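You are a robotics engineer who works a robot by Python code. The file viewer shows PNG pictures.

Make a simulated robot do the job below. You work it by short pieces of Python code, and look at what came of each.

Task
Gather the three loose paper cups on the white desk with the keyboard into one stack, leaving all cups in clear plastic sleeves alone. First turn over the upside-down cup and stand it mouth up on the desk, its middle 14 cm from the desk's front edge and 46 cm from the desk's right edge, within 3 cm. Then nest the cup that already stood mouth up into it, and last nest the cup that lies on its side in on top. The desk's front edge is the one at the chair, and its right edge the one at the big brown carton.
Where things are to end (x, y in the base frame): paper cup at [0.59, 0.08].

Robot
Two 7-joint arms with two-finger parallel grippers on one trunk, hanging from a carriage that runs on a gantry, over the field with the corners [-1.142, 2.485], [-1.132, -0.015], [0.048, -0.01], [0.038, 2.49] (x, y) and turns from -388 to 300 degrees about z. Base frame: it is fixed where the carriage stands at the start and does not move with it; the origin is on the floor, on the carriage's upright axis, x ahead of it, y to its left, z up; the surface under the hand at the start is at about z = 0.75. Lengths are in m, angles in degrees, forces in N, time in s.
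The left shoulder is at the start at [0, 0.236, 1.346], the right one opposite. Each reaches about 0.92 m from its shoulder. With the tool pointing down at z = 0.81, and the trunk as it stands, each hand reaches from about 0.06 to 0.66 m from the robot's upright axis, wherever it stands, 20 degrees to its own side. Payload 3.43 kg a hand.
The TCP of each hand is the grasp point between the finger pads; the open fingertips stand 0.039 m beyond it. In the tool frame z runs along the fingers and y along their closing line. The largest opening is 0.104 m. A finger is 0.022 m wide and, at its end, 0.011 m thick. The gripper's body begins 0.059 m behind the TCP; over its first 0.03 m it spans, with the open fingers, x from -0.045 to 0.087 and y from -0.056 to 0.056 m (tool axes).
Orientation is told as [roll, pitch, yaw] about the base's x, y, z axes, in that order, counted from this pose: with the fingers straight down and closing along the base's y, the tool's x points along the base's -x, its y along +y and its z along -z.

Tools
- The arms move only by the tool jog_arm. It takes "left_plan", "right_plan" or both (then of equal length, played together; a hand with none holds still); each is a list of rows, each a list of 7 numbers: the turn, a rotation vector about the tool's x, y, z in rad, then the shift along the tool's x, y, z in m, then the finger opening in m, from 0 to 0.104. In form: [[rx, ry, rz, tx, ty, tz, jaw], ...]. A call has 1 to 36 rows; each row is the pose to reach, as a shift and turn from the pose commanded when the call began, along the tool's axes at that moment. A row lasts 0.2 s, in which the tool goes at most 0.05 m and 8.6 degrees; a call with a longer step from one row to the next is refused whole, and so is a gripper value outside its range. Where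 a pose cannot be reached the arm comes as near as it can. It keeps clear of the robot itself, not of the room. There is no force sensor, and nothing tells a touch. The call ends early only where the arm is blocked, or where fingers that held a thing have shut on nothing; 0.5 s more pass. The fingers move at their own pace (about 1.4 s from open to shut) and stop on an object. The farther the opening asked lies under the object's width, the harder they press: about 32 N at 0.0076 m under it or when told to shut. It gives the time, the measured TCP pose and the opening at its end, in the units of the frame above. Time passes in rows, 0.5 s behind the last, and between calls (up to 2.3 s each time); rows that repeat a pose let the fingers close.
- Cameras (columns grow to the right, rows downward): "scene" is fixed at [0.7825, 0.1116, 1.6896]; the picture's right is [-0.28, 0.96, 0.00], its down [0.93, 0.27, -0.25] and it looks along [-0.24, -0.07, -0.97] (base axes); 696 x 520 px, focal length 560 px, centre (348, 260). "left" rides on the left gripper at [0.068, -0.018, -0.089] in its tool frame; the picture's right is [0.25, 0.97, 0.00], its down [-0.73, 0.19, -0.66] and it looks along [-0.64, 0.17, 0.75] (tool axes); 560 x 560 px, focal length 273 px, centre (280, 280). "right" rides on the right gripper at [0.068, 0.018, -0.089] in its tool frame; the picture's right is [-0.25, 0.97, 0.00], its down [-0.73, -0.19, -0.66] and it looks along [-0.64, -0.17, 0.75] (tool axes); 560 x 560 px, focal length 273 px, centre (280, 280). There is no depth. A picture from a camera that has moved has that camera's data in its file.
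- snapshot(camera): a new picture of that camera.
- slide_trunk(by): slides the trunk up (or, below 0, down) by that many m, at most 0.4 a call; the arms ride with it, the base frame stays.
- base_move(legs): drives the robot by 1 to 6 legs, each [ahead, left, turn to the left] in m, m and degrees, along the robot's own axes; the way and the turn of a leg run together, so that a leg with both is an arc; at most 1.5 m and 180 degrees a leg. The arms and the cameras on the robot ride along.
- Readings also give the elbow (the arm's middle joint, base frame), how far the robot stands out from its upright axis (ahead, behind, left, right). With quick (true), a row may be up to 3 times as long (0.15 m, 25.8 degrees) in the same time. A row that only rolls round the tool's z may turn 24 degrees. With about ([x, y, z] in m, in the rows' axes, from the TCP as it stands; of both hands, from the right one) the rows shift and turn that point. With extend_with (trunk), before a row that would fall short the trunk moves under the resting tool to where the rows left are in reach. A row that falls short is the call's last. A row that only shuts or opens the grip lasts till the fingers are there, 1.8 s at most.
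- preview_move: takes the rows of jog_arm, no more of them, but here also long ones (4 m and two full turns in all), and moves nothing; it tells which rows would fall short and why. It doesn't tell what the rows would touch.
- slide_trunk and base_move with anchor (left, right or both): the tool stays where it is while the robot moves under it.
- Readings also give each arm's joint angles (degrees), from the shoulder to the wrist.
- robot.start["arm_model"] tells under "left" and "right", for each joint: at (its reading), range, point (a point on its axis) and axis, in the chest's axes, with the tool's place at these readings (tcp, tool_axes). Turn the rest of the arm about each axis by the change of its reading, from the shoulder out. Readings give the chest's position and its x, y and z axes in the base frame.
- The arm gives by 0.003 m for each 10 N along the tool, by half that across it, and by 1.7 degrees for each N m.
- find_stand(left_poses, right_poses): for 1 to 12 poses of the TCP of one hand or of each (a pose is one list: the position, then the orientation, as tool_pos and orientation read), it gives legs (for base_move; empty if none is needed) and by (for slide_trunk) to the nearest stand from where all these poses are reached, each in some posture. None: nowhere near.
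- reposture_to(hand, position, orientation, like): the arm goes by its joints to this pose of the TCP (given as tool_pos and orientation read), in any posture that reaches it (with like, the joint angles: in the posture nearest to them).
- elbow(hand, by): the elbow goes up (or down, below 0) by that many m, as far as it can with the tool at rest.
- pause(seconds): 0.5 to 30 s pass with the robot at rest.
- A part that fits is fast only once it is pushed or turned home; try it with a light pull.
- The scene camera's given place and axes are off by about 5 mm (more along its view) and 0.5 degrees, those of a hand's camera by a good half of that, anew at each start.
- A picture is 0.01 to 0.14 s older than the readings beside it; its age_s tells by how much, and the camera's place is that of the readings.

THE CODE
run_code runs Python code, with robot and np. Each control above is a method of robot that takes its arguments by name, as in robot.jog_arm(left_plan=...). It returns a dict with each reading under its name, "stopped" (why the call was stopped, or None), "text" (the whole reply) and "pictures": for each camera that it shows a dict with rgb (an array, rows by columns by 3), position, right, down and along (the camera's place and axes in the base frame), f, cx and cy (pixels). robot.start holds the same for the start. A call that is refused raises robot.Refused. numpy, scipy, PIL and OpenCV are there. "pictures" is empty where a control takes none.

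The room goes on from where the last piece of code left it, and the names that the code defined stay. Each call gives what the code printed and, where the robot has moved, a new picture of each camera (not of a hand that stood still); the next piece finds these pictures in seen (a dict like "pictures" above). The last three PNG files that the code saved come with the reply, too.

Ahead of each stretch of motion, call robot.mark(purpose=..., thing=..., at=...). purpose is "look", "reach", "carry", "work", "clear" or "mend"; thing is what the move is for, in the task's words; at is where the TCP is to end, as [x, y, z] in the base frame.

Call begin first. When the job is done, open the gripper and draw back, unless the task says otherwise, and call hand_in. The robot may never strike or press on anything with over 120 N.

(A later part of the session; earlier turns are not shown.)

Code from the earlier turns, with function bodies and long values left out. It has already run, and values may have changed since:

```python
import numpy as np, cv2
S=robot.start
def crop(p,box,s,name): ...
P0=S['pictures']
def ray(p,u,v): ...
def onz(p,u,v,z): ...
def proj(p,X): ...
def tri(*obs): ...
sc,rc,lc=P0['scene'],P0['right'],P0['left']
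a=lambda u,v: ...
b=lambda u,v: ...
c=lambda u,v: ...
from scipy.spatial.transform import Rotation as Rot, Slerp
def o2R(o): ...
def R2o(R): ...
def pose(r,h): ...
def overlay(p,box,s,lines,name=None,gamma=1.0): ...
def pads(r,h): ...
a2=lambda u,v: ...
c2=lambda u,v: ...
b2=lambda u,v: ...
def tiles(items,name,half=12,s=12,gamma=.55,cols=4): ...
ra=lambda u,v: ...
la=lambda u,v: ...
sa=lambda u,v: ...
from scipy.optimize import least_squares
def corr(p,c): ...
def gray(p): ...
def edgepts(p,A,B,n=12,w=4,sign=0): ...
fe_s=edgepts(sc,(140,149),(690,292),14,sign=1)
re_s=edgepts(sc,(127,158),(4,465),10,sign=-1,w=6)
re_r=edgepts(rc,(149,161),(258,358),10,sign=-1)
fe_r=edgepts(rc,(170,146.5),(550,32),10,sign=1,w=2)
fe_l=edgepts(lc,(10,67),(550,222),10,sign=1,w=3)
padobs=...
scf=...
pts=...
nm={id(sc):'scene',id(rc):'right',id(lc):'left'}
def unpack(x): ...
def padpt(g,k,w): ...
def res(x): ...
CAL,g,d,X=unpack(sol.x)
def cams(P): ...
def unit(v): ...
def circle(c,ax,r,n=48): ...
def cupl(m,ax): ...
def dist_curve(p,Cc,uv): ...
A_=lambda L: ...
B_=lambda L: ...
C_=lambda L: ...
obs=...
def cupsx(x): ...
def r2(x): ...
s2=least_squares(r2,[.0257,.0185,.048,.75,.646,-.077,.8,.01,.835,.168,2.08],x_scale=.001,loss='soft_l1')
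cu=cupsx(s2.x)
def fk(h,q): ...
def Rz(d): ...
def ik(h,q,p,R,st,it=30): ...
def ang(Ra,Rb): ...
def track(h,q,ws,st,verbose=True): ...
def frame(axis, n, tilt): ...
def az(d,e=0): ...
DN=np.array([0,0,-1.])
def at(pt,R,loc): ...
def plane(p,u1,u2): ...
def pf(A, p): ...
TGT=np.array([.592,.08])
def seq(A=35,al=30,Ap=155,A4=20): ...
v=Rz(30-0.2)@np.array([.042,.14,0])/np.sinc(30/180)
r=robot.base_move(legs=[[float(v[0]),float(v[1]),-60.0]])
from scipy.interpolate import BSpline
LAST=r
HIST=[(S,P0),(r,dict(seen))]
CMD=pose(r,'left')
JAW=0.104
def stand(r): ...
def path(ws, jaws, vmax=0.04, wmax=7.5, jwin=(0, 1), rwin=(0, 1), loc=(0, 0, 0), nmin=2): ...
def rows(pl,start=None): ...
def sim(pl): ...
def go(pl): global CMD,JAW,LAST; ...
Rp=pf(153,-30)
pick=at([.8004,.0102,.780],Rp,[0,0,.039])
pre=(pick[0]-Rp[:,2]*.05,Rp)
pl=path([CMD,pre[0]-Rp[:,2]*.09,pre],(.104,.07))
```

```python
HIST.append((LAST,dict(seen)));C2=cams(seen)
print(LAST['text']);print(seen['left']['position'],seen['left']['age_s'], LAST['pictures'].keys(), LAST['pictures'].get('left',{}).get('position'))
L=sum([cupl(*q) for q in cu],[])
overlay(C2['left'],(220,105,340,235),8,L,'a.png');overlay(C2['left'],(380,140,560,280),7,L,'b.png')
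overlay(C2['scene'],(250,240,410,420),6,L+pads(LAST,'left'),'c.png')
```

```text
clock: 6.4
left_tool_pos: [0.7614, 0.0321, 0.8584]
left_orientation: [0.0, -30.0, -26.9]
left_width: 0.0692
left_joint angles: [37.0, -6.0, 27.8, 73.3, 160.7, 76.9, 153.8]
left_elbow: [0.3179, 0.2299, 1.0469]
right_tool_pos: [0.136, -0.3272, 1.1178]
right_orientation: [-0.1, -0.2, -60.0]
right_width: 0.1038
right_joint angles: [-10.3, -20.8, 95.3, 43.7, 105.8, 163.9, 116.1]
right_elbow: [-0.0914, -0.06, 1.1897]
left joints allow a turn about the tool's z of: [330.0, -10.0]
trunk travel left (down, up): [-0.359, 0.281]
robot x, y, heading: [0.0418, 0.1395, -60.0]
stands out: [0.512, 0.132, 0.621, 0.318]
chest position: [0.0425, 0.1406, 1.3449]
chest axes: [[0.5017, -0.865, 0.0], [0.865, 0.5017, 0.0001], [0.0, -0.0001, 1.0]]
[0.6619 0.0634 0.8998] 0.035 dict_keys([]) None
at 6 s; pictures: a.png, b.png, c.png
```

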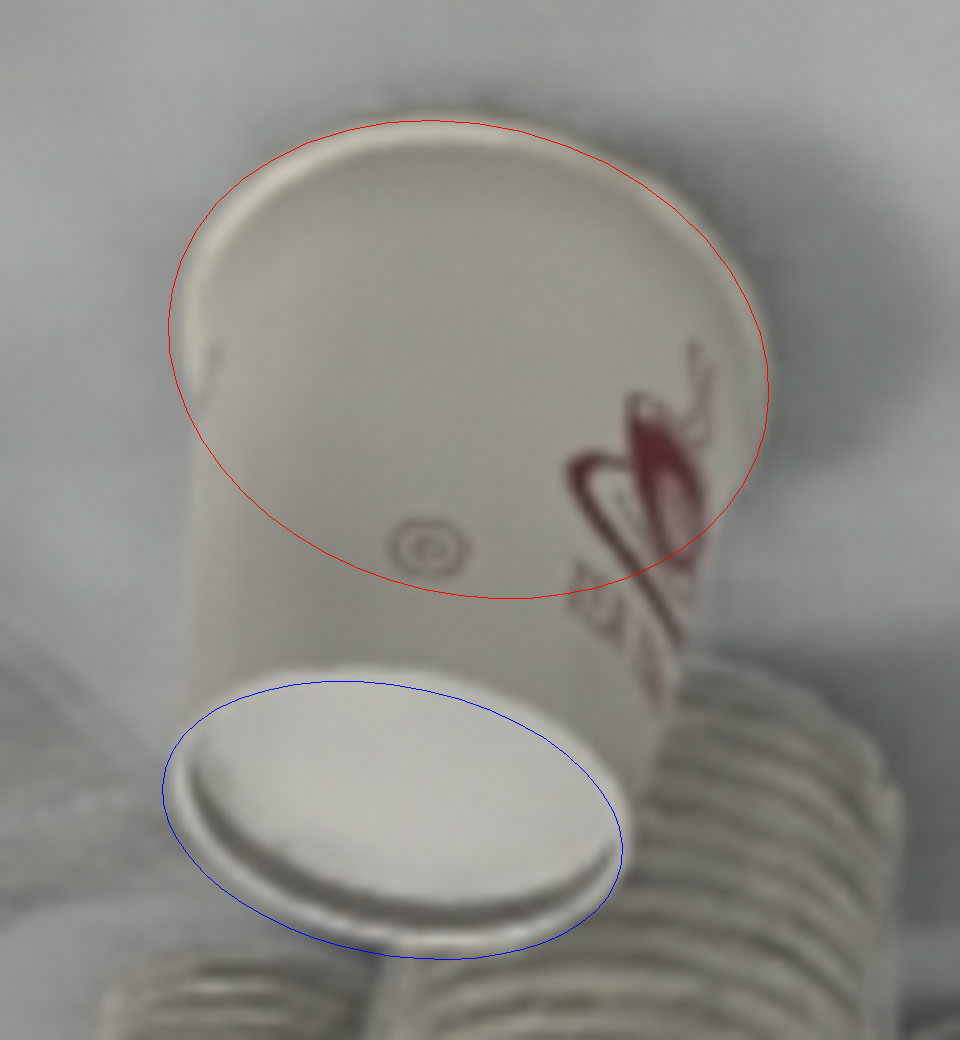

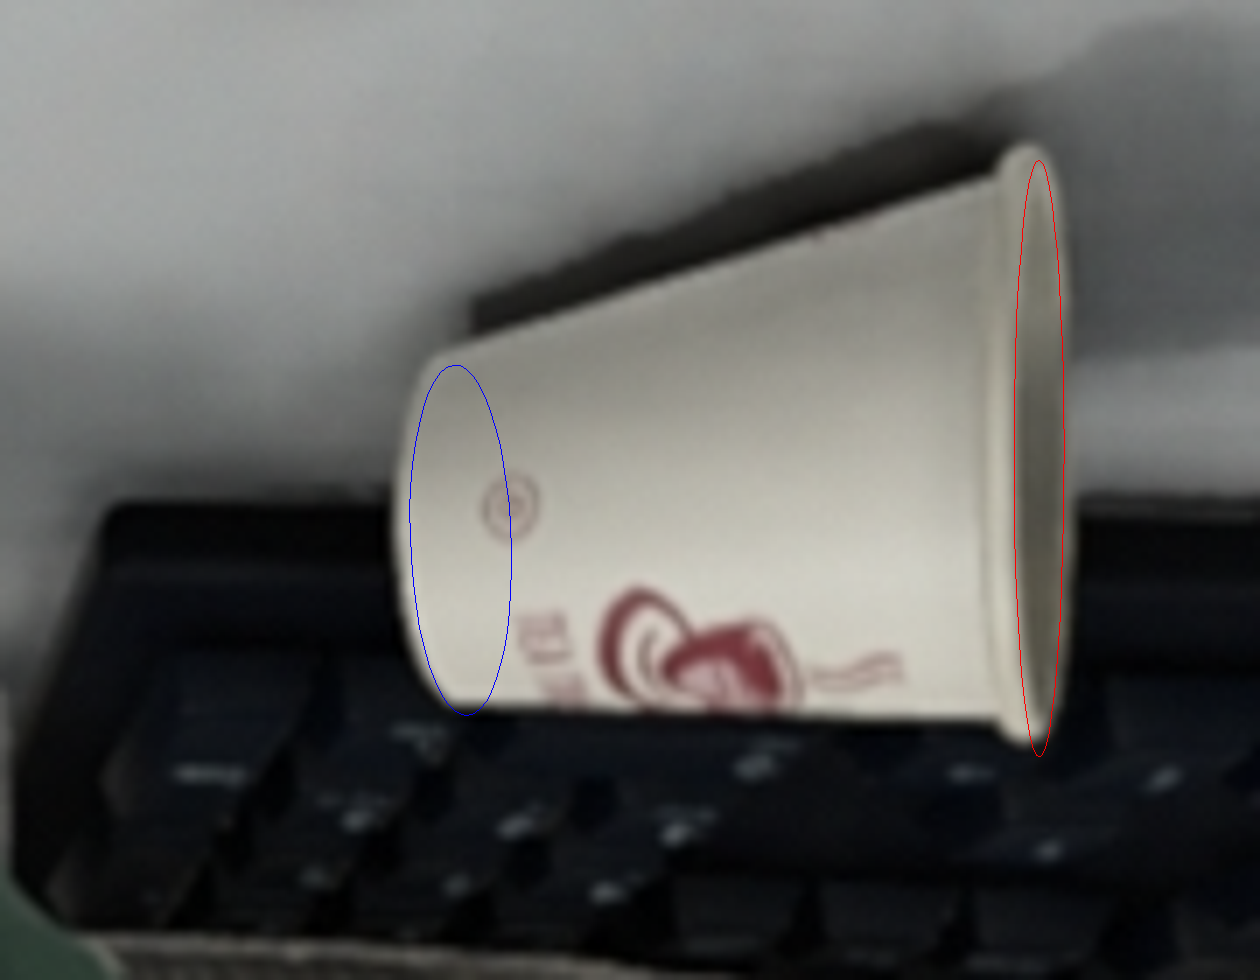

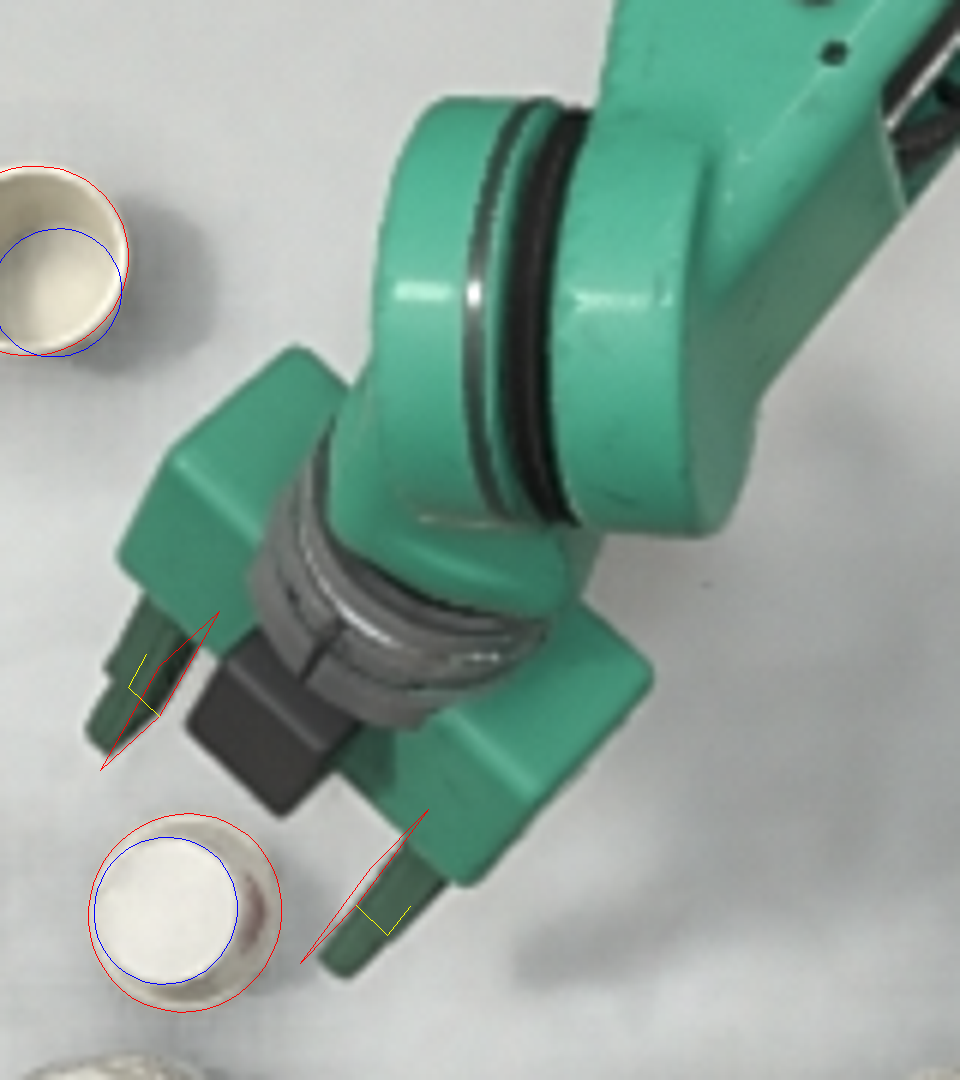

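```python
overlay(C2['left'],(120,170,420,400),4,pads(LAST,'left'),'a.png',.55)
l2=seen['left'];s2c=seen['scene']
tiles([(l2,207,196),(l2,206,232),(l2,158,303),(l2,162,342),(l2,350,231),(l2,336,263),(l2,390,342),(l2,364,376)],'b.png')
C1=cams(HIST[1][1])
overlay(C1['left'],(385,180,555,275),7,L,'c.png')
st=stand(LAST);t,R,_,_=fk('left',LAST['left_joint angles']);Rc=np.array(LAST['chest axes']).T
print(Rc@t+st[:3],R2o(Rc@R),CMD[0])
```

```text
[0.7625 0.0324 0.8583] [ -0.1009 -30.0295 -26.9735] [0.7608 0.0304 0.8571]
at 6 s; pictures: a.png, b.png, c.png
```

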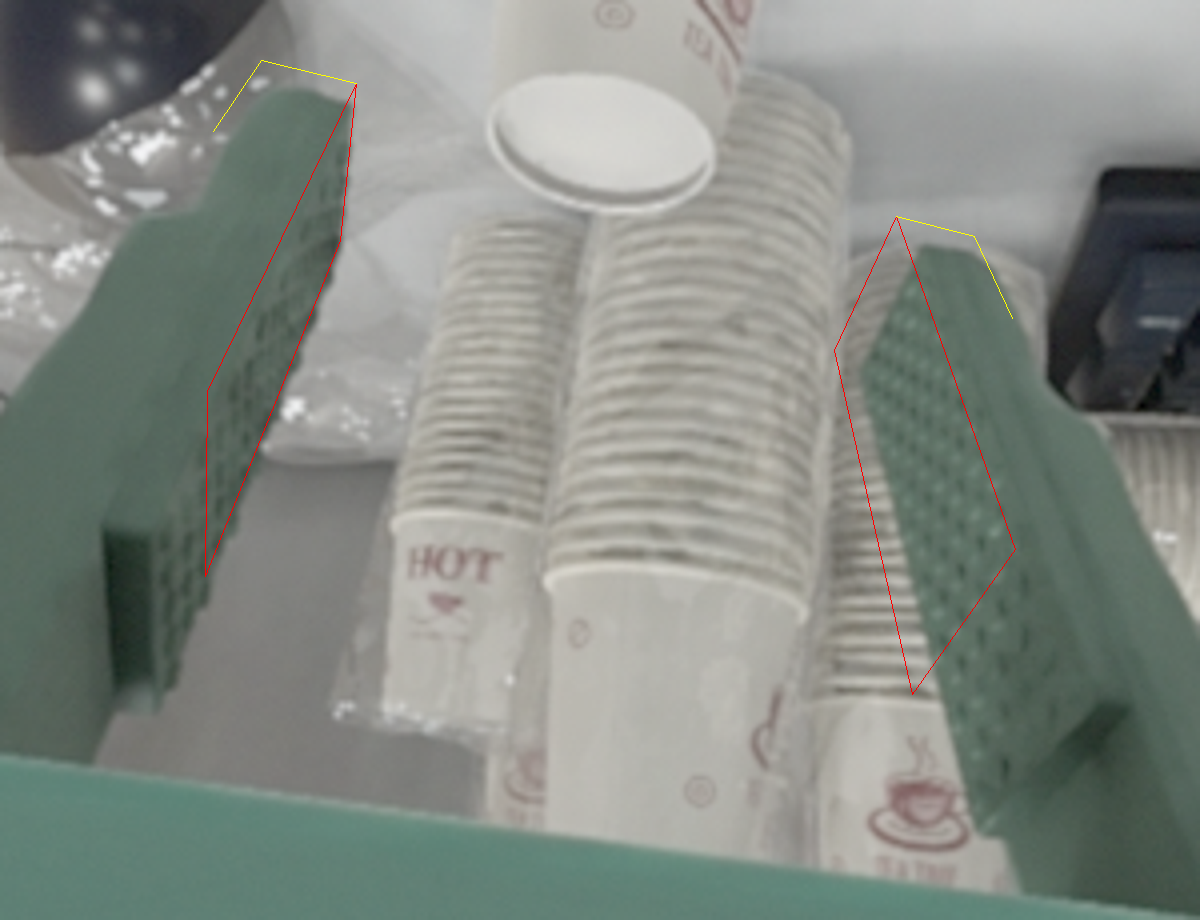

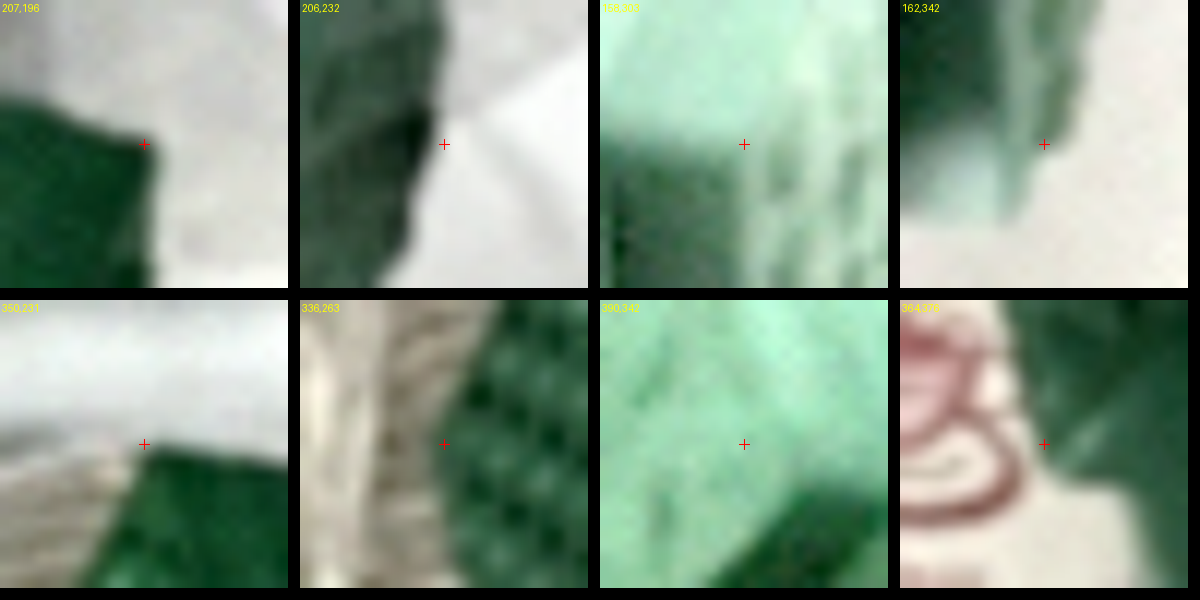

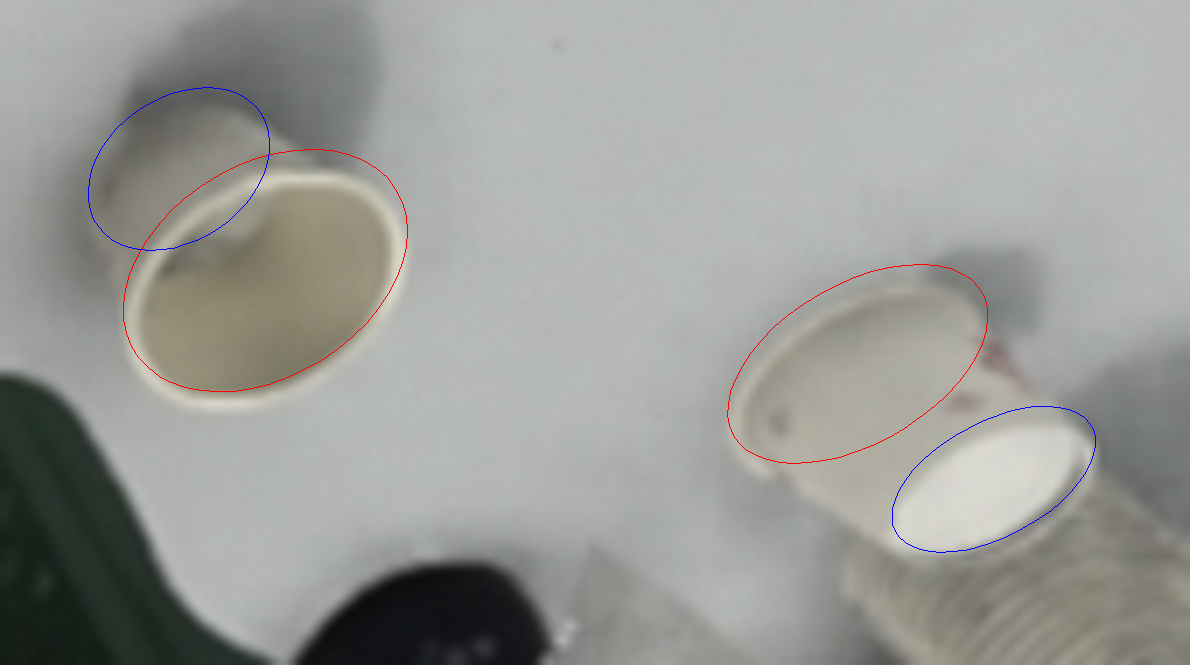

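```python
MOUNT={'left':np.array([.068,-.018,-.089]),'right':np.array([.068,.018,-.089])}
for rr,PP in HIST:
    for h in('left','right'):
        if h in PP:
            t,R=pose(rr,h);print(h,R.T@(PP[h]['position']-t),R.T@PP[h]['along'],R.T@PP[h]['right'])
def Z(L,o,s): return np.array(L,float)/s+o
def sdist(p,Cc,uv):
    Q=proj(p,Cc);A=Q[:-1];D=Q[1:]-A;uv=np.atleast_2d(uv)
    t=np.clip(((uv[:,None]-A)*D).sum(2)/(D**2).sum(1),0,1);E=uv[:,None]-(A+D*t[...,None]);n=np.linalg.norm(E,axis=2);i=n.argmin(1);k=np.arange(len(uv))
    return list(n[k,i]*np.sign(D[i,0]*E[k,i,1]-D[i,1]*E[k,i,0]))
views={'scene':(sc,'scene'),'right':(rc,'right'),'left':(lc,'left'),'l1':(HIST[1][1]['left'],'left'),'l2':(HIST[2][1]['left'],'left')}
obs2=obs+[(1,'m','l2',Z([(180,330),(235,190),(440,110),(650,180),(772,390)],(220,105),8)),
 (1,'b','l2',Z([(170,780),(230,690),(360,665),(520,705),(632,830),(570,925),(440,950),(260,895)],(220,105),8)),
 (2,'m','l2',Z([(1030,141),(1027,746)],(380,140),7)),(2,'b','l2',Z([(440,354),(393,520),(455,703)],(380,140),7)),
 (0,'m','l1',Z([(122,325),(225,413),(408,255),(320,167),(190,212),(345,365)],(385,180),7)),
 (1,'m','l1',Z([(727,435),(810,320),(920,282)],(385,180),7)),(1,'b','l1',Z([(890,535),(1040,420),(1097,455),(945,568)],(385,180),7))]
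padobs2=[('left',.104,padobs['left']),('right',.104,padobs['right']),('left',.0696,[((1,-1,1),(208,195.8)),((-1,-1,1),(205.2,232)),((1,-1,0),(158,302.5)),((-1,-1,0),(160,348.5)),((1,1,1),(350,231.2)),((-1,1,1),(335,263.5)),((1,1,0),(393.5,345.5)),((-1,1,0),(364.5,379.3))])]
_,Rl=pose(S,'left');_,Rr=pose(S,'right')
toolcam={h:dict(P0[h],position=MOUNT[h],right=R.T@P0[h]['right'],down=R.T@P0[h]['down'],along=R.T@P0[h]['along']) for h,R in(('left',Rl),('right',Rr))}
scf2=[(h,h,.104,k,uv) for h,k,uv in scf]+[('l2','left',.0696,(-1,-1),Z((110,757),(250,240),6)),('l2','left',.0696,(-1,1),Z((316,957),(250,240),6))]
RT={'left':Rl,'right':Rr,'l2':pose(HIST[2][0],'left')[1]}
l1=views['l1'][0]
fe_1=edgepts(l1,(205,240),(420,8),10,sign=1,w=3);re_1=edgepts(l1,(200,257),(370,373),10,sign=-1,w=3)
hv=['right','left','l1','l2']
def un2(x):
    C={'scene':x[11:17],'right':x[17:23],'left':x[23:29]};g=x[29:35];d=x[35:38];N=dict(zip(hv,x[38:].reshape(4,6)));N['scene']=np.zeros(6);return C,g,d,N
def res2(x,show=False):
    C,g,d,N=un2(x);cu=cupsx(x);out={}
    cam={k:corr(p,C[n]+N[k]) for k,(p,n) in views.items()}
    out['prior']=np.r_[C['scene']/([np.radians(.5)]*3+[.005,.005,.008]),C['left']/([np.radians(.3)]*3+[.003]*3),C['right']/([np.radians(.3)]*3+[.003]*3),(x[38:].reshape(4,6)/([np.radians(.1)]*3+[.0007]*3)).ravel(),(g-[.011,0,.039,.011,0,-.031])/[.0005,.002,.0005,.001,.002,.005],(x[3]-.75)/.005]
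    out['pad']=np.ravel([proj(corr(toolcam[h],C[h]),padpt(g,k,w))-uv for h,w,O in padobs2 for k,uv in O])
    out['scf']=np.ravel([proj(cam['scene'],corr(views[v][0],N[v])['position']+RT[v]@(padpt(g,k+(1,),w)-MOUNT[h]))-uv for v,h,w,k,uv in scf2])/.7
    out['cup']=np.concatenate([sdist(cam[cn],circle(cu[i][0],cu[i][1],x[0]) if k=='m' else circle(cu[i][0]-cu[i][1]*x[2],cu[i][1],x[1]),uv) for i,k,cn,uv in obs2])/.5
    e=[]
    for k,E in [('scene',fe_s),('right',fe_r[:-1]),('left',fe_l),('l1',fe_1)]:
        for q in E: Q=onz(cam[k],*q,x[3]); e.append((Q[0]+d[2]*Q[1]-d[0])/.002)
    for k,E in [('scene',re_s),('right',re_r),('l1',re_1)]:
        for q in E: Q=onz(cam[k],*q,x[3]); e.append((Q[1]-d[2]*(Q[0]-.45)-d[1])/.002)
    out['edge']=np.array(e)
    if show:
        for k in out: print(k,np.round(out[k],1))
    return np.concatenate(list(out.values()))
x0=np.r_[s2.x,CAL['scene'],CAL['right'],CAL['left'],g,[.457,-.378,0],np.zeros(24)]
s3=least_squares(res2,x0,loss='soft_l1',x_scale=.003,max_nfev=60)
CAL,g,d,N=un2(s3.x);res2(s3.x,True)
for k in CAL: print(k,np.degrees(CAL[k][:3]),CAL[k][3:])
RM,RB,HC,ZD=s3.x[:4];cu=cupsx(s3.x);print(s3.x[:4],g,d,cu,np.degrees(s3.x[10]))
```

```text
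left [ 0.0682 -0.019  -0.0891] [-0.6352  0.1645  0.7547] [0.2517 0.9677 0.001 ]
right [ 0.0682  0.0187 -0.0888] [-0.6337 -0.1666  0.7554] [-0.2526  0.9676  0.0015]
left [ 0.0678 -0.0163 -0.0896] [-0.6356  0.1646  0.7543] [0.2525 0.9676 0.0016]
right [ 0.0684  0.0168 -0.0891] [-0.6347 -0.163   0.7553] [-0.2515  0.9678 -0.0026]
left [ 0.0684 -0.0171 -0.0873] [-0.6349  0.164   0.7549] [0.2517 0.9678 0.0014]
right [ 0.0686  0.0167 -0.0891] [-0.635  -0.1631  0.7551] [-0.2515  0.9678 -0.0024]
prior [-1.   0.5  0.7  0.5 -0.   0.   1.3  0.3 -0.9  0.5 -0.9 -0.2 -0.1 -0.4 -0.2 -0.6  0.1  1.1  0.1 -0.5 -0.5 -1.9  0.3  0.4  0.1  0.5 -0.1  0.7  0.2  1.5  0.5
 -0.5 -0.2 -0.7 -0.5 -0.1 -0.8 -0.1 -0.1  0.2  1.1 -0.5 -0.4  0.7 -0.2 -0.3  0.7  0.1 -0.6]
pad [ -0.4   1.   -0.4   1.9  -4.2   2.6  -2.7   3.9   0.7   1.4   0.6   2.2   1.4   3.4   0.9   4.5   0.7   0.7  -0.5   0.5  -0.1  -1.3  -0.3  -0.3   0.2  -0.3
   0.1   0.1   0.2   0.5  -0.   -0.    2.1  -4.3   1.   -2.1   3.8 -12.    2.8 -12.5  -0.2  -5.2  -1.   -5.   -3.3 -13.2  -3.3 -12.2]
scf [-0.1 -1.1  0.7  1.1  0.2 -0.  -0.6 -0.2  0.2 -0.5 -0.9  1.5 -0.6  1.6]
cup [-0.4 -0.1 -0.1 -0.4 -0.4 -0.  -0.2  0.2  1.6 -1.4 -0.3 -0.   0.4 -0.9 -0.6 -0.4  0.5 -1.   0.8  0.9  0.7  0.3 -0.3  0.3 -0.3  1.   0.5  0.7  0.6  0.2  0.4
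 -0.1  2.   0.1  0.7 -0.2  1.5  0.6 -0.1  2.6 -0.2  0.5  3.4  1.6  0.2  0.1  0.2 -0.1  0.5  0.6 -1.3  2.  -0.1  1.2  0.3  0.3 -0.7  0.6  0.7 -0.2 -0.5 -0.4
 -0.2 -0.7 -0.7 -0.6  0.4  1.6  1.2 -0.2  1.8 -0.4  0.1  0.8  0.1  0.4  0.   0.6 -0.1  1.   0.4 -0.3 -1.1  0.   0.7]
edge [ 0.2  0.1  0.2 -0.1 -0.  -0.1 -0.1 -0.1  0.3  0.  -0.1 -0.  -0.1 -0.1 -0.4 -0.5 -0.4 -0.3 -0.2 -0.1  0.   0.1  0.2  0.1  0.1  0.1  0.1 -0.  -0.  -0.  -0.1
 -0.1 -0.1  0.2  0.1  0.   0.   0.1  0.1  0.1  0.2  0.2  0.2  0.  -0.1  0.1 -0.1  0.  -0.   0.1  0.   0.1  0.1  0.1  0.1  0.1  0.  -0.  -0.  -0.1 -0.2 -0.2
 -0.2  0.   0.   0.   0.   0.  -0.1  0.   0.   0.2  0. ]
scene [-0.5022  0.2585  0.3684] [ 0.0025 -0.      0.0002]
right [-0.0174 -0.1186 -0.0571] [-0.0017  0.0003  0.0034]
left [ 0.393   0.0892 -0.2781] [ 0.0016 -0.0026 -0.0007]
[0.0265 0.0188 0.0464 0.7468] [ 0.0108  0.0013  0.0389  0.0107  0.0014 -0.0307] [ 0.4585 -0.3829  0.0053] [(array([ 0.6484, -0.0781,  0.7932]), array([0., 0., 1.])), (array([0.8025, 0.0087, 0.7478]), array([ 0.,  0., -1.])), (array([0.8381, 0.1676, 0.773 ]), array([-0.4753,  0.8645,  0.1635]))] 118.80457634100395
at 6 s; pictures: none, as the robot has not moved
```

```python
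SL=[0.]
def padpt(g,k,w):
    dz=-SL[0]*(.104-w)/2
    return np.array([k[0]*g[0],k[1]*(w/2+g[1]),g[2]+dz]) if k[2] else np.array([k[0]*g[3],k[1]*(w/2+g[4]),g[5]+dz])
def res3(x,show=False):
    SL[0]=x[-1]*100;return res2(x[:-1],show)
s4=least_squares(res3,np.r_[s3.x,.0035],loss='soft_l1',x_scale=.003,max_nfev=60)
CAL,g,d,N=un2(s4.x[:-1]);res3(s4.x,True)
for k in CAL: print(k,np.degrees(CAL[k][:3]),CAL[k][3:])
RM,RB,HC,ZD=s4.x[:4];cu=cupsx(s4.x);print(SL,s4.x[:4],g,d,cu,np.degrees(s4.x[10]))
cov=np.linalg.inv(s4.jac.T@s4.jac);print(np.sqrt(np.diag(cov))[:11])
```

```text
prior [-1.   0.5  0.7  0.5 -0.2  0.4  1.7  0.6 -0.9  0.4 -0.4 -0.3  0.1 -0.2 -0.2 -0.6  0.1  1.5 -0.2 -0.4 -0.5 -0.8  0.3  0.1 -0.1  0.2 -0.1  0.2  0.3  1.1  0.7
 -0.5 -0.3 -0.4 -0.9  0.  -0.2  0.2 -0.   0.   0.9 -0.5 -0.7  0.5 -0.2 -0.5  0.4  0.1 -0.3]
pad [ 0.8 -0.3  0.6  0.1 -0.2 -0.4  0.3  0.4 -0.2 -0.1  0.1  0.3 -0.7 -0.  -0.2  0.9  0.7  0.5 -0.6  0.1  0.2 -0.9 -0.3 -0.2  0.3 -0.5  0.1 -0.4 -0.   1.2 -0.1
  0.   0.5 -0.2 -0.5  2.3 -0.3  0.7 -0.7 -0.2  1.4 -0.6  0.2 -0.3  0.8 -0.8 -0.5 -0.5]
scf [-0.1 -1.3  0.6  1.2 -0.2 -0.2 -0.3 -0.1  0.1 -0.5  0.1  0.2  0.3  0.2]
cup [-0.6  0.1 -0.  -0.4 -0.5  0.  -0.2  0.2  1.7 -1.4 -0.2  0.1  0.3 -0.8 -0.8 -0.3  0.6 -0.9  0.7  0.6  0.9 -0.  -0.1  0.2 -0.4  0.8  0.3  0.8  0.4 -0.   0.5
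 -0.3  2.1  0.   0.5 -0.3  1.4  0.6 -0.2  2.6 -0.2  1.   3.7  1.2  0.   0.  -0.1  0.   0.5  1.  -1.5  1.7 -0.3  1.1  0.5  0.5 -0.5  0.7  0.7 -0.1 -0.5 -0.3
 -0.1 -0.6 -0.5 -0.4  0.6  1.4  1.1 -0.3  2.2 -0.4  0.3  1.   0.2  0.3  0.1  0.7 -0.2  1.   0.4 -0.4 -0.9 -0.2  0.4]
edge [ 0.2  0.2  0.2 -0.1 -0.  -0.1 -0.1 -0.1  0.3  0.  -0.1 -0.  -0.1 -0.1 -0.3 -0.4 -0.3 -0.2 -0.1  0.   0.1  0.2  0.3  0.1  0.1  0.1  0.1 -0.  -0.  -0.  -0.
 -0.  -0.   0.1 -0.  -0.1 -0.1 -0.  -0.  -0.   0.1  0.1  0.1 -0.  -0.2  0.  -0.1 -0.  -0.1  0.  -0.1  0.  -0.   0.2  0.1  0.2  0.1  0.   0.1 -0.  -0.1 -0.1
 -0.1 -0.1 -0.1 -0.1 -0.  -0.  -0.1  0.   0.1  0.3  0.2]
scene [-0.5212  0.2639  0.3339] [ 0.0027 -0.001   0.0029]
right [ 0.032  -0.0669 -0.0604] [-0.0018  0.0004  0.0045]
left [ 0.5058  0.1897 -0.2558] [ 0.0013 -0.0013 -0.0008]
[np.float64(0.3661555215209358)] [0.0264 0.0187 0.0461 0.7486] [ 0.0107  0.0009  0.0389  0.0105  0.0007 -0.0305] [ 0.4586 -0.3807  0.0059] [(array([ 0.6477, -0.0774,  0.7947]), array([0., 0., 1.])), (array([0.8013, 0.0093, 0.7496]), array([ 0.,  0., -1.])), (array([0.8367, 0.1673, 0.7746]), array([-0.4698,  0.8674,  0.164 ]))] 118.4382767606668
[0.0002 0.0001 0.0003 0.0012 0.0008 0.0007 0.001  0.0007 0.0012 0.0009 0.0165]
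at 6 s; pictures: none, as the robot has not moved
```

```python
def tip(w): return .039-.364*(.104-w)/2
def est(r,pic=None):
    t,R=pose(r,'left');tf,Rf,_,_=fk('left',r['left_joint angles']);Rc=np.array(r['chest axes']).T
    L=[t,Rc@tf+r['chest position']]
    if pic is not None: L.append(pic['position']-R@MOUNT['left'])
    return np.mean(L,0)
def pads(r,h='left',pic=None):
    t,R=pose(r,h);w=r[h+'_width'];out=[]
    if pic is not None: t=pic['position']-R@MOUNT[h]
    for sg in(-1,1):
        L=np.array([padpt(g,k,w) for k in[(-1,sg,0),(-1,sg,1),(1,sg,1),(1,sg,0),(-1,sg,0)]]);out.append((L@R.T+t,'yellow'))
    return out
CMD=(est(LAST,HIST[2][1]['left']),CMD[1]);print(CMD[0])
pick=at([.8013,.0095,.779],Rp,[0,0,tip(.04)])
robot.mark(purpose='reach',thing='upside-down paper cup',at=[float(x) for x in pick[0]])
pl=path([CMD,pick],(.07,.06),vmax=.022)+[(pick[0],Rp,.039)];sim(pl)
go(pl)
```

```text
[0.762  0.0324 0.8578]
sim 6 rows; min [ 36.  -5.  17.  63. 161.  66. 154.] max [ 37.   6.  27.  72. 164.  76. 158.] end [ 36.   6.  17.  64. 164.  66. 158.] err 0.0003
stopped None pos [0.7881 0.0131 0.8009] err [-0.001  -0.0026 -0.0018] ang 0.20 width 0.0404 q [36.2, 5.9, 17.1, 63.5, 163.9, 66.6, 157.8] elbow [0.3506, 0.2144, 1.0466] chest [0.0422, 0.1395, 1.3428]
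at 9 s; pictures: scene, left
```

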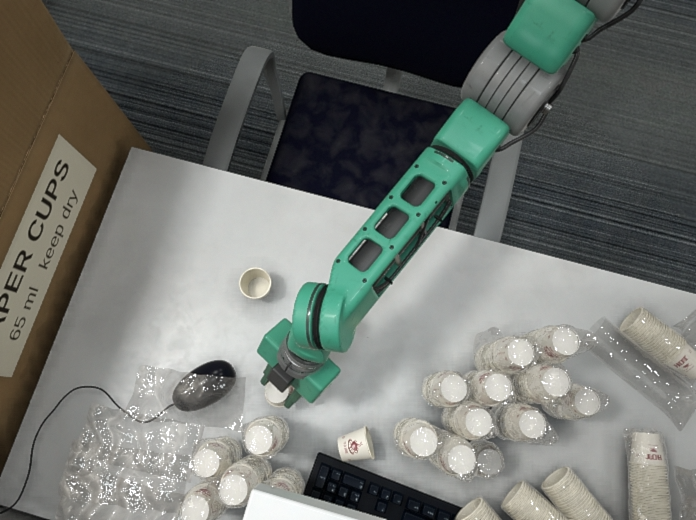

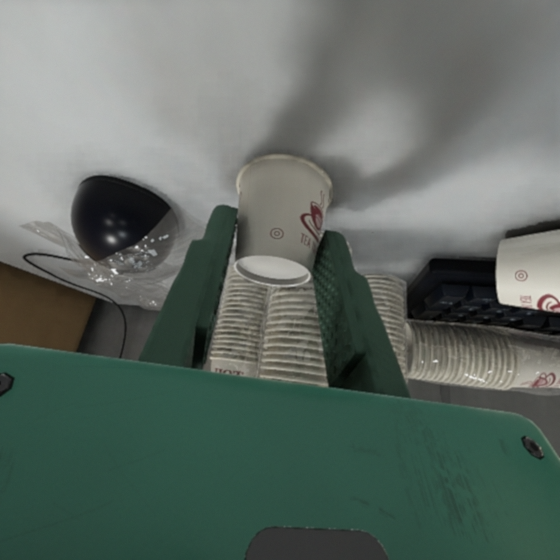

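```python
HIST.append((LAST,dict(seen)));C3=cams(seen)
print(est(LAST,seen['left']),CMD[0],seen['left']['position']-CMD[1]@MOUNT['left'])
TC=corr(toolcam['left'],CAL['left'])
L=sum([cupl(*q) for q in cu],[])
overlay(C3['left'],(200,140,370,300),6,L+pads(LAST,'left',seen['left']),'a.png',.7)
overlay(C3['left'],(380,200,560,400),5,L,'b.png',.45)
print(LAST['text'])
```

```text
[0.7881 0.013  0.8009] [0.7891 0.0157 0.8027] [0.7886 0.0127 0.8009]
clock: 8.7
left_tool_pos: [0.7881, 0.0131, 0.8009]
left_orientation: [0.0, -29.8, -27.0]
left_width: 0.0404
left_joint angles: [36.2, 5.9, 17.1, 63.5, 163.9, 66.6, 157.8]
left_elbow: [0.3506, 0.2144, 1.0466]
right_tool_pos: [0.1359, -0.3273, 1.1178]
right_orientation: [-0.1, -0.2, -60.0]
right_width: 0.1038
right_joint angles: [-10.3, -20.9, 96.2, 42.7, 106.2, 163.4, 116.6]
right_elbow: [-0.0919, -0.0605, 1.189]
left joints allow a turn about the tool's z of: [330.0, -10.0]
trunk travel left (down, up): [-0.359, 0.281]
robot x, y, heading: [0.0418, 0.1395, -60.0]
stands out: [0.519, 0.132, 0.624, 0.318]
chest position: [0.0422, 0.1395, 1.3428]
chest axes: [[0.5017, -0.865, 0.0], [0.865, 0.5017, 0.0], [0.0, 0.0, 1.0]]
at 9 s; pictures: a.png, b.png
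```

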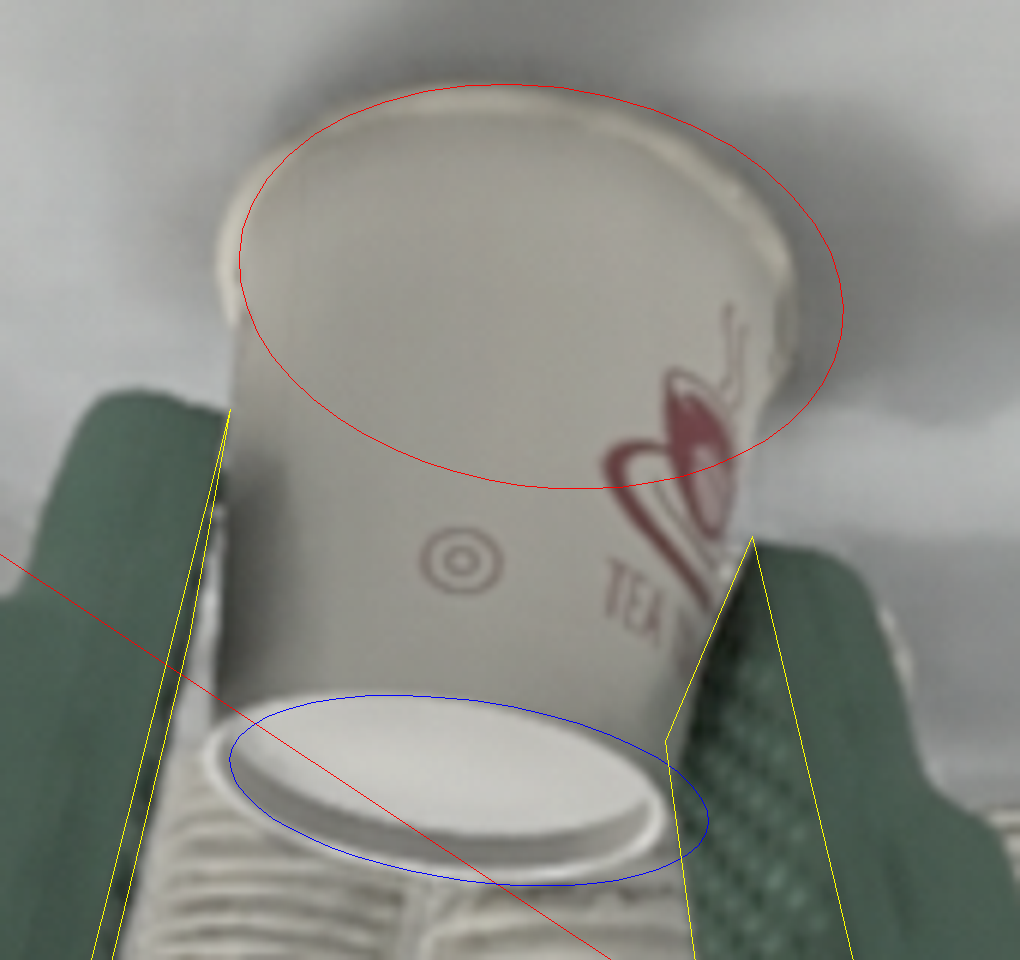

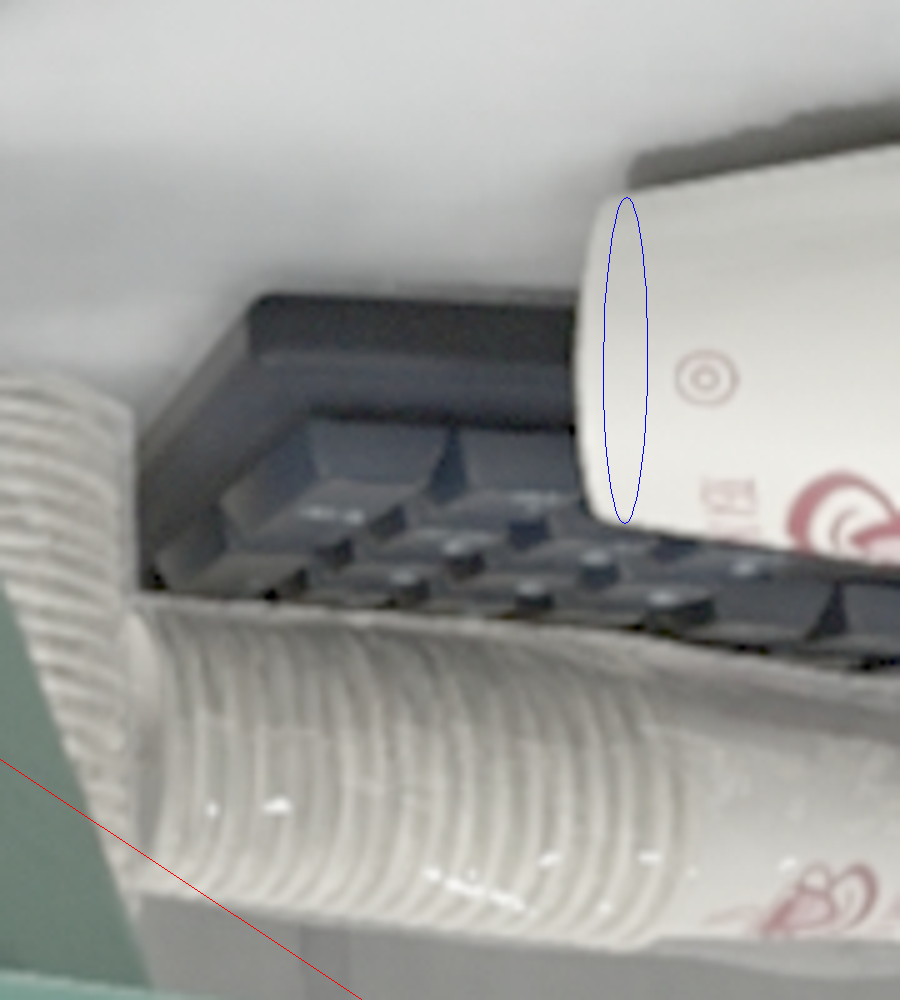

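```python
def fit_hand(mp,bp,m0,th0,free=False,prior=True):
    # cup in the tool frame: rim centre, axis angle th (from tool z towards tool x), side lean
    def un(x):
        ax=np.array([np.sin(x[3])*np.cos(x[4]),np.sin(x[4]),np.cos(x[3])*np.cos(x[4])]);return x[:3],ax,(x[5:8] if free else (RM,RB,HC))
    def f(x):
        m,ax,(rm,rb,h)=un(x)
        r=sdist(TC,circle(m,ax,rm),mp)+(sdist(TC,circle(m-ax*h,ax,rb),bp) if len(bp) else [])
        r=list(np.array(r)/.5)
        if prior: r+=[m[1]/.0007,x[4]/.03]
        if free: r+=[(rm-.026)/.001,(rb-.0185)/.001,(h-.046)/.001]
        return r
    s=least_squares(f,np.r_[m0,np.radians(th0),0,[RM,RB,HC] if free else []],x_scale=.001)
    m,ax,dm=un(s.x);print('rim',m,'th %.1f lean %.1f'%tuple(np.degrees(s.x[3:5])),dm,np.round(s.fun,1));return m,ax
mp=Z([(215,265),(280,150),(470,85),(660,135),(785,240),(797,310)],(200,140),6)
bp=Z([(205,750),(280,700),(420,693),(560,728),(668,820),(600,872),(480,880),(320,840)],(200,140),6)
print(Rp.T@(cu[1][0]-est(LAST,seen['left'])))
mt,axt=fit_hand(mp,bp,[.015,0,.053],30,True)
mt0,axt0=fit_hand(mp,bp,[.015,0,.053],30,False)
C0=cams(P0);C2=cams(HIST[2][1])
def T2(s_,o): return tri((C0['scene'],)+s_[1:],(C0[nm[id(o[0])]],)+o[1:])
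for k in('s1','s3','s4','s5','s6'): print(k,T2(*pts[k]))
crop(sc,(330,320,600,500),5,'a.png')
```

```text
[0.014  0.0027 0.0511]
rim [0.0132 0.0001 0.0517] th 29.6 lean -0.1 [0.0257 0.0182 0.0462] [-1.   1.6 -1.4  0.6 -1.1  1.4 -0.1 -0.  -0.5  0.7  0.  -1.1 -0.8  2.1  0.2 -0.1 -0.3 -0.3  0.2]
rim [0.0123 0.0004 0.0531] th 29.9 lean -0.1 (np.float64(0.026369298616811487), np.float64(0.01870594997195229), np.float64(0.04609102231424451)) [ 0.6  1.6 -2.4 -0.3 -0.7  2.6  0.6  0.4 -0.3  1.   0.7 -1.3 -1.2  1.8  0.5 -0.1]
s1 (array([0.7284, 0.2552, 0.8842]), [array([0.6, 0.1]), array([-0.5, -0.1])])
s3 (array([0.6571, 0.327 , 0.9118]), [array([-0.3,  0. ]), array([0.3, 0.1])])
s4 (array([0.6287, 0.377 , 0.9305]), [array([-0.5,  0.1]), array([0.5, 0.1])])
s5 (array([0.8645, 0.0163, 0.8979]), [array([ 0.5, -0.1]), array([-0.3,  0.2])])
s6 (array([ 0.9161, -0.0471,  0.8747]), [array([ 0.4, -0. ]), array([-0.2,  0.1])])
at 9 s; pictures: a.png
```

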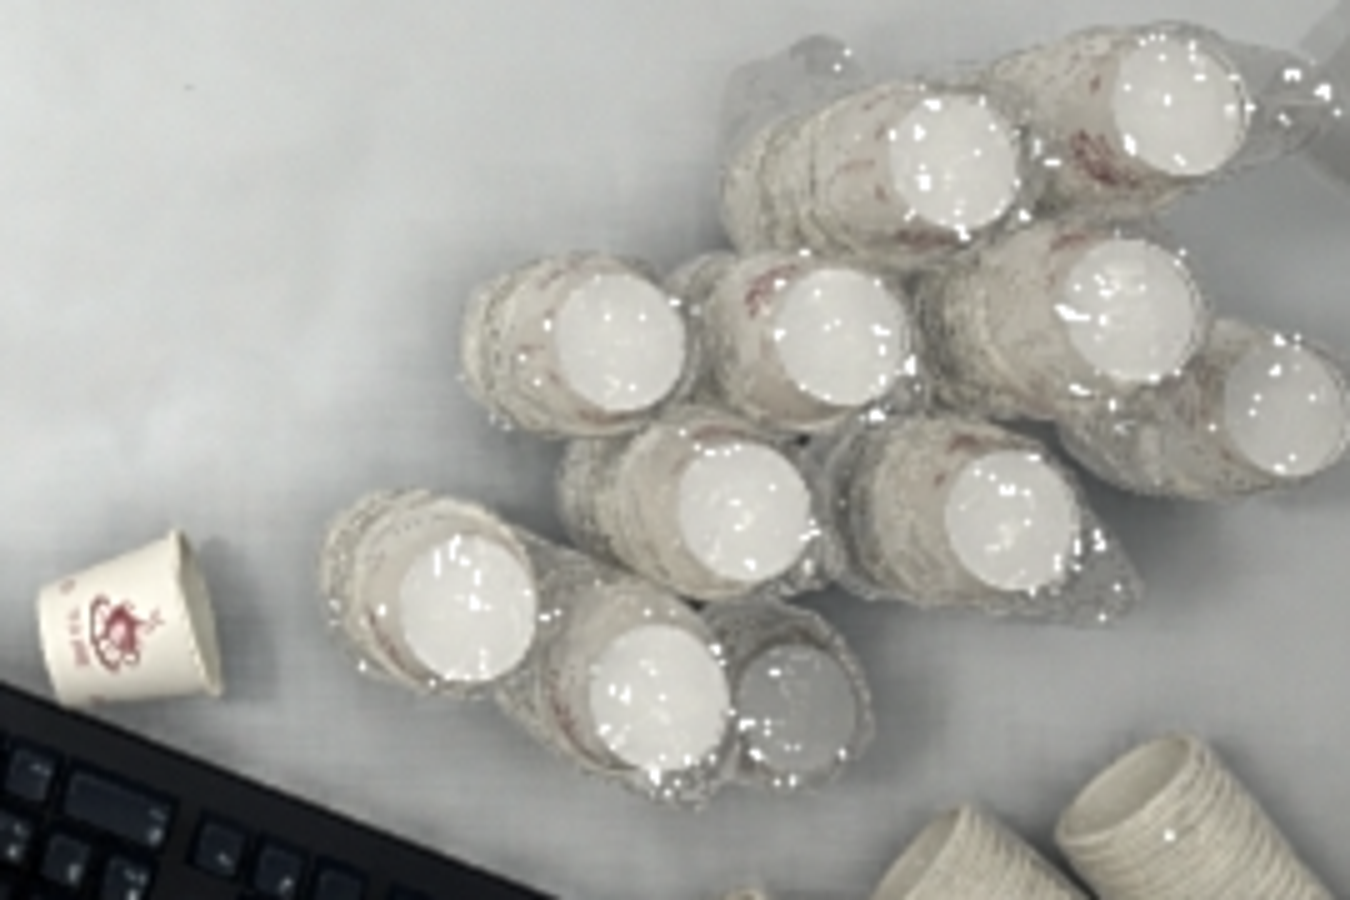

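```python
RM,RB,HC=.0257,.0182,.0462;ZD=.749
CMD=(np.array([.7880,.0134,.8013]),CMD[1])
S0t=onz(C0['scene'],330+467/5,320+607/5,.91);S0b=onz(C0['scene'],330+400/5,320+575/5,.75);print(S0t,S0b)
OB={'S0':(*((S0t+S0b)[:2]/2),.031,.925),'S1':(.728,.255,.031,.89),'S2':(.712,.311,.03,.90),'S3':(.657,.325,.033,.92),'S4':(.629,.377,.033,.94),'S8':(.763,.297,.03,.9),'S9':(.82,.287,.03,.93),
    'S5':(.866,.015,.031,.90),'S6':(.916,-.047,.03,.88),'S7':(.945,.062,.031,.90),'S10':(.935,.0,.03,.91),'cup2':(.648,-.077,.026,.797)}
def box(x,y,z,n=5): return np.array(np.meshgrid(np.linspace(*x,n),np.linspace(*y,n),np.linspace(*z,n))).reshape(3,-1).T
def hand(w):
    t=tip(w);F=np.r_[box((-.011,.011),(w/2,w/2+.011),(t-.02,t)),box((-.011,.011),(w/2,w/2+.018),(-.06,t-.02))]
    th=np.linspace(0,6.28,16);ring=lambda r,z:np.c_[r*np.cos(th),r*np.sin(th),z+0*th]
    return {'f+':F,'f-':F*[1,-1,1],'body':box((-.028,.028),(-.058,.058),(-.12,-.059),7),'conn':box((-.045,-.02),(-.017,.017),(-.12,-.059)),'cam':box((.02,.087),(-.048,.012),(-.12,-.059),6),'wrist':np.r_[ring(.037,-.13),ring(.04,-.16),ring(.06,-.19),ring(.06,-.22)]}
def clear(pl):
    best={}
    for i,(p,R,j) in enumerate(pl):
        for k,Q in hand(j).items():
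            W=Q@R.T+p;D={}
            m=W[:,0]>.44
            if m.any(): D['desk']=W[m,2].min()-ZD
            for n,(x,y,r,z) in OB.items(): D[n]=np.hypot(np.maximum(np.hypot(W[:,0]-x,W[:,1]-y)-r,0),np.maximum(W[:,2]-z,0)).min()
            for n,v in D.items():
                if v<best.get((k,n),(9,))[0]: best[(k,n)]=(round(float(v),4),i)
    o=sorted(best.items(),key=lambda x:x[1][0])[:7];print(o);return o[0][1][0]
A1=35
lay=at([.60,.085,.7765],pf(A1,96-29.6),mt)
m0=CMD[0]+Rp@mt
pl=path([CMD,m0+[-.008,.004,.06],[.70,.06,.87],[.60,.085,.85],lay],(.039,.039),loc=mt,rwin=(.08,.92));sim(pl)
if clear(pl)>.008:
    robot.mark(purpose='carry',thing='upside-down paper cup',at=[float(x) for x in lay[0]])
    go(pl)
```

```text
[0.8074 0.2277 0.91  ] [0.8093 0.2281 0.75  ]
sim 23 rows; min [ -5. -25.  19.  59.  78.  70.  70.] max [ 36.   4.  39.  75. 163. 116. 157.] end [ -5. -20.  31.  59.  80. 110.  77.] err 0.0000
[(('f+', 'desk'), (0.0151, 22)), (('f-', 'desk'), (0.0151, 22)), (('conn', 'desk'), (0.0185, 22)), (('f+', 'S5'), (0.0187, 0)), (('body', 'desk'), (0.0341, 22)), (('conn', 'S5'), (0.035, 0)), (('f-', 'S5'), (0.0439, 0))]
stopped None pos [0.5565 0.0555 0.7863] err [-0.0002  0.0006  0.0012] ang 0.15 width 0.0391 q [-4.8, -19.9, 29.4, 60.0, 80.0, 109.8, 77.1] elbow [0.2493, 0.2495, 1.0363] chest [0.0421, 0.1396, 1.3428]
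at 14 s; pictures: scene, left
```

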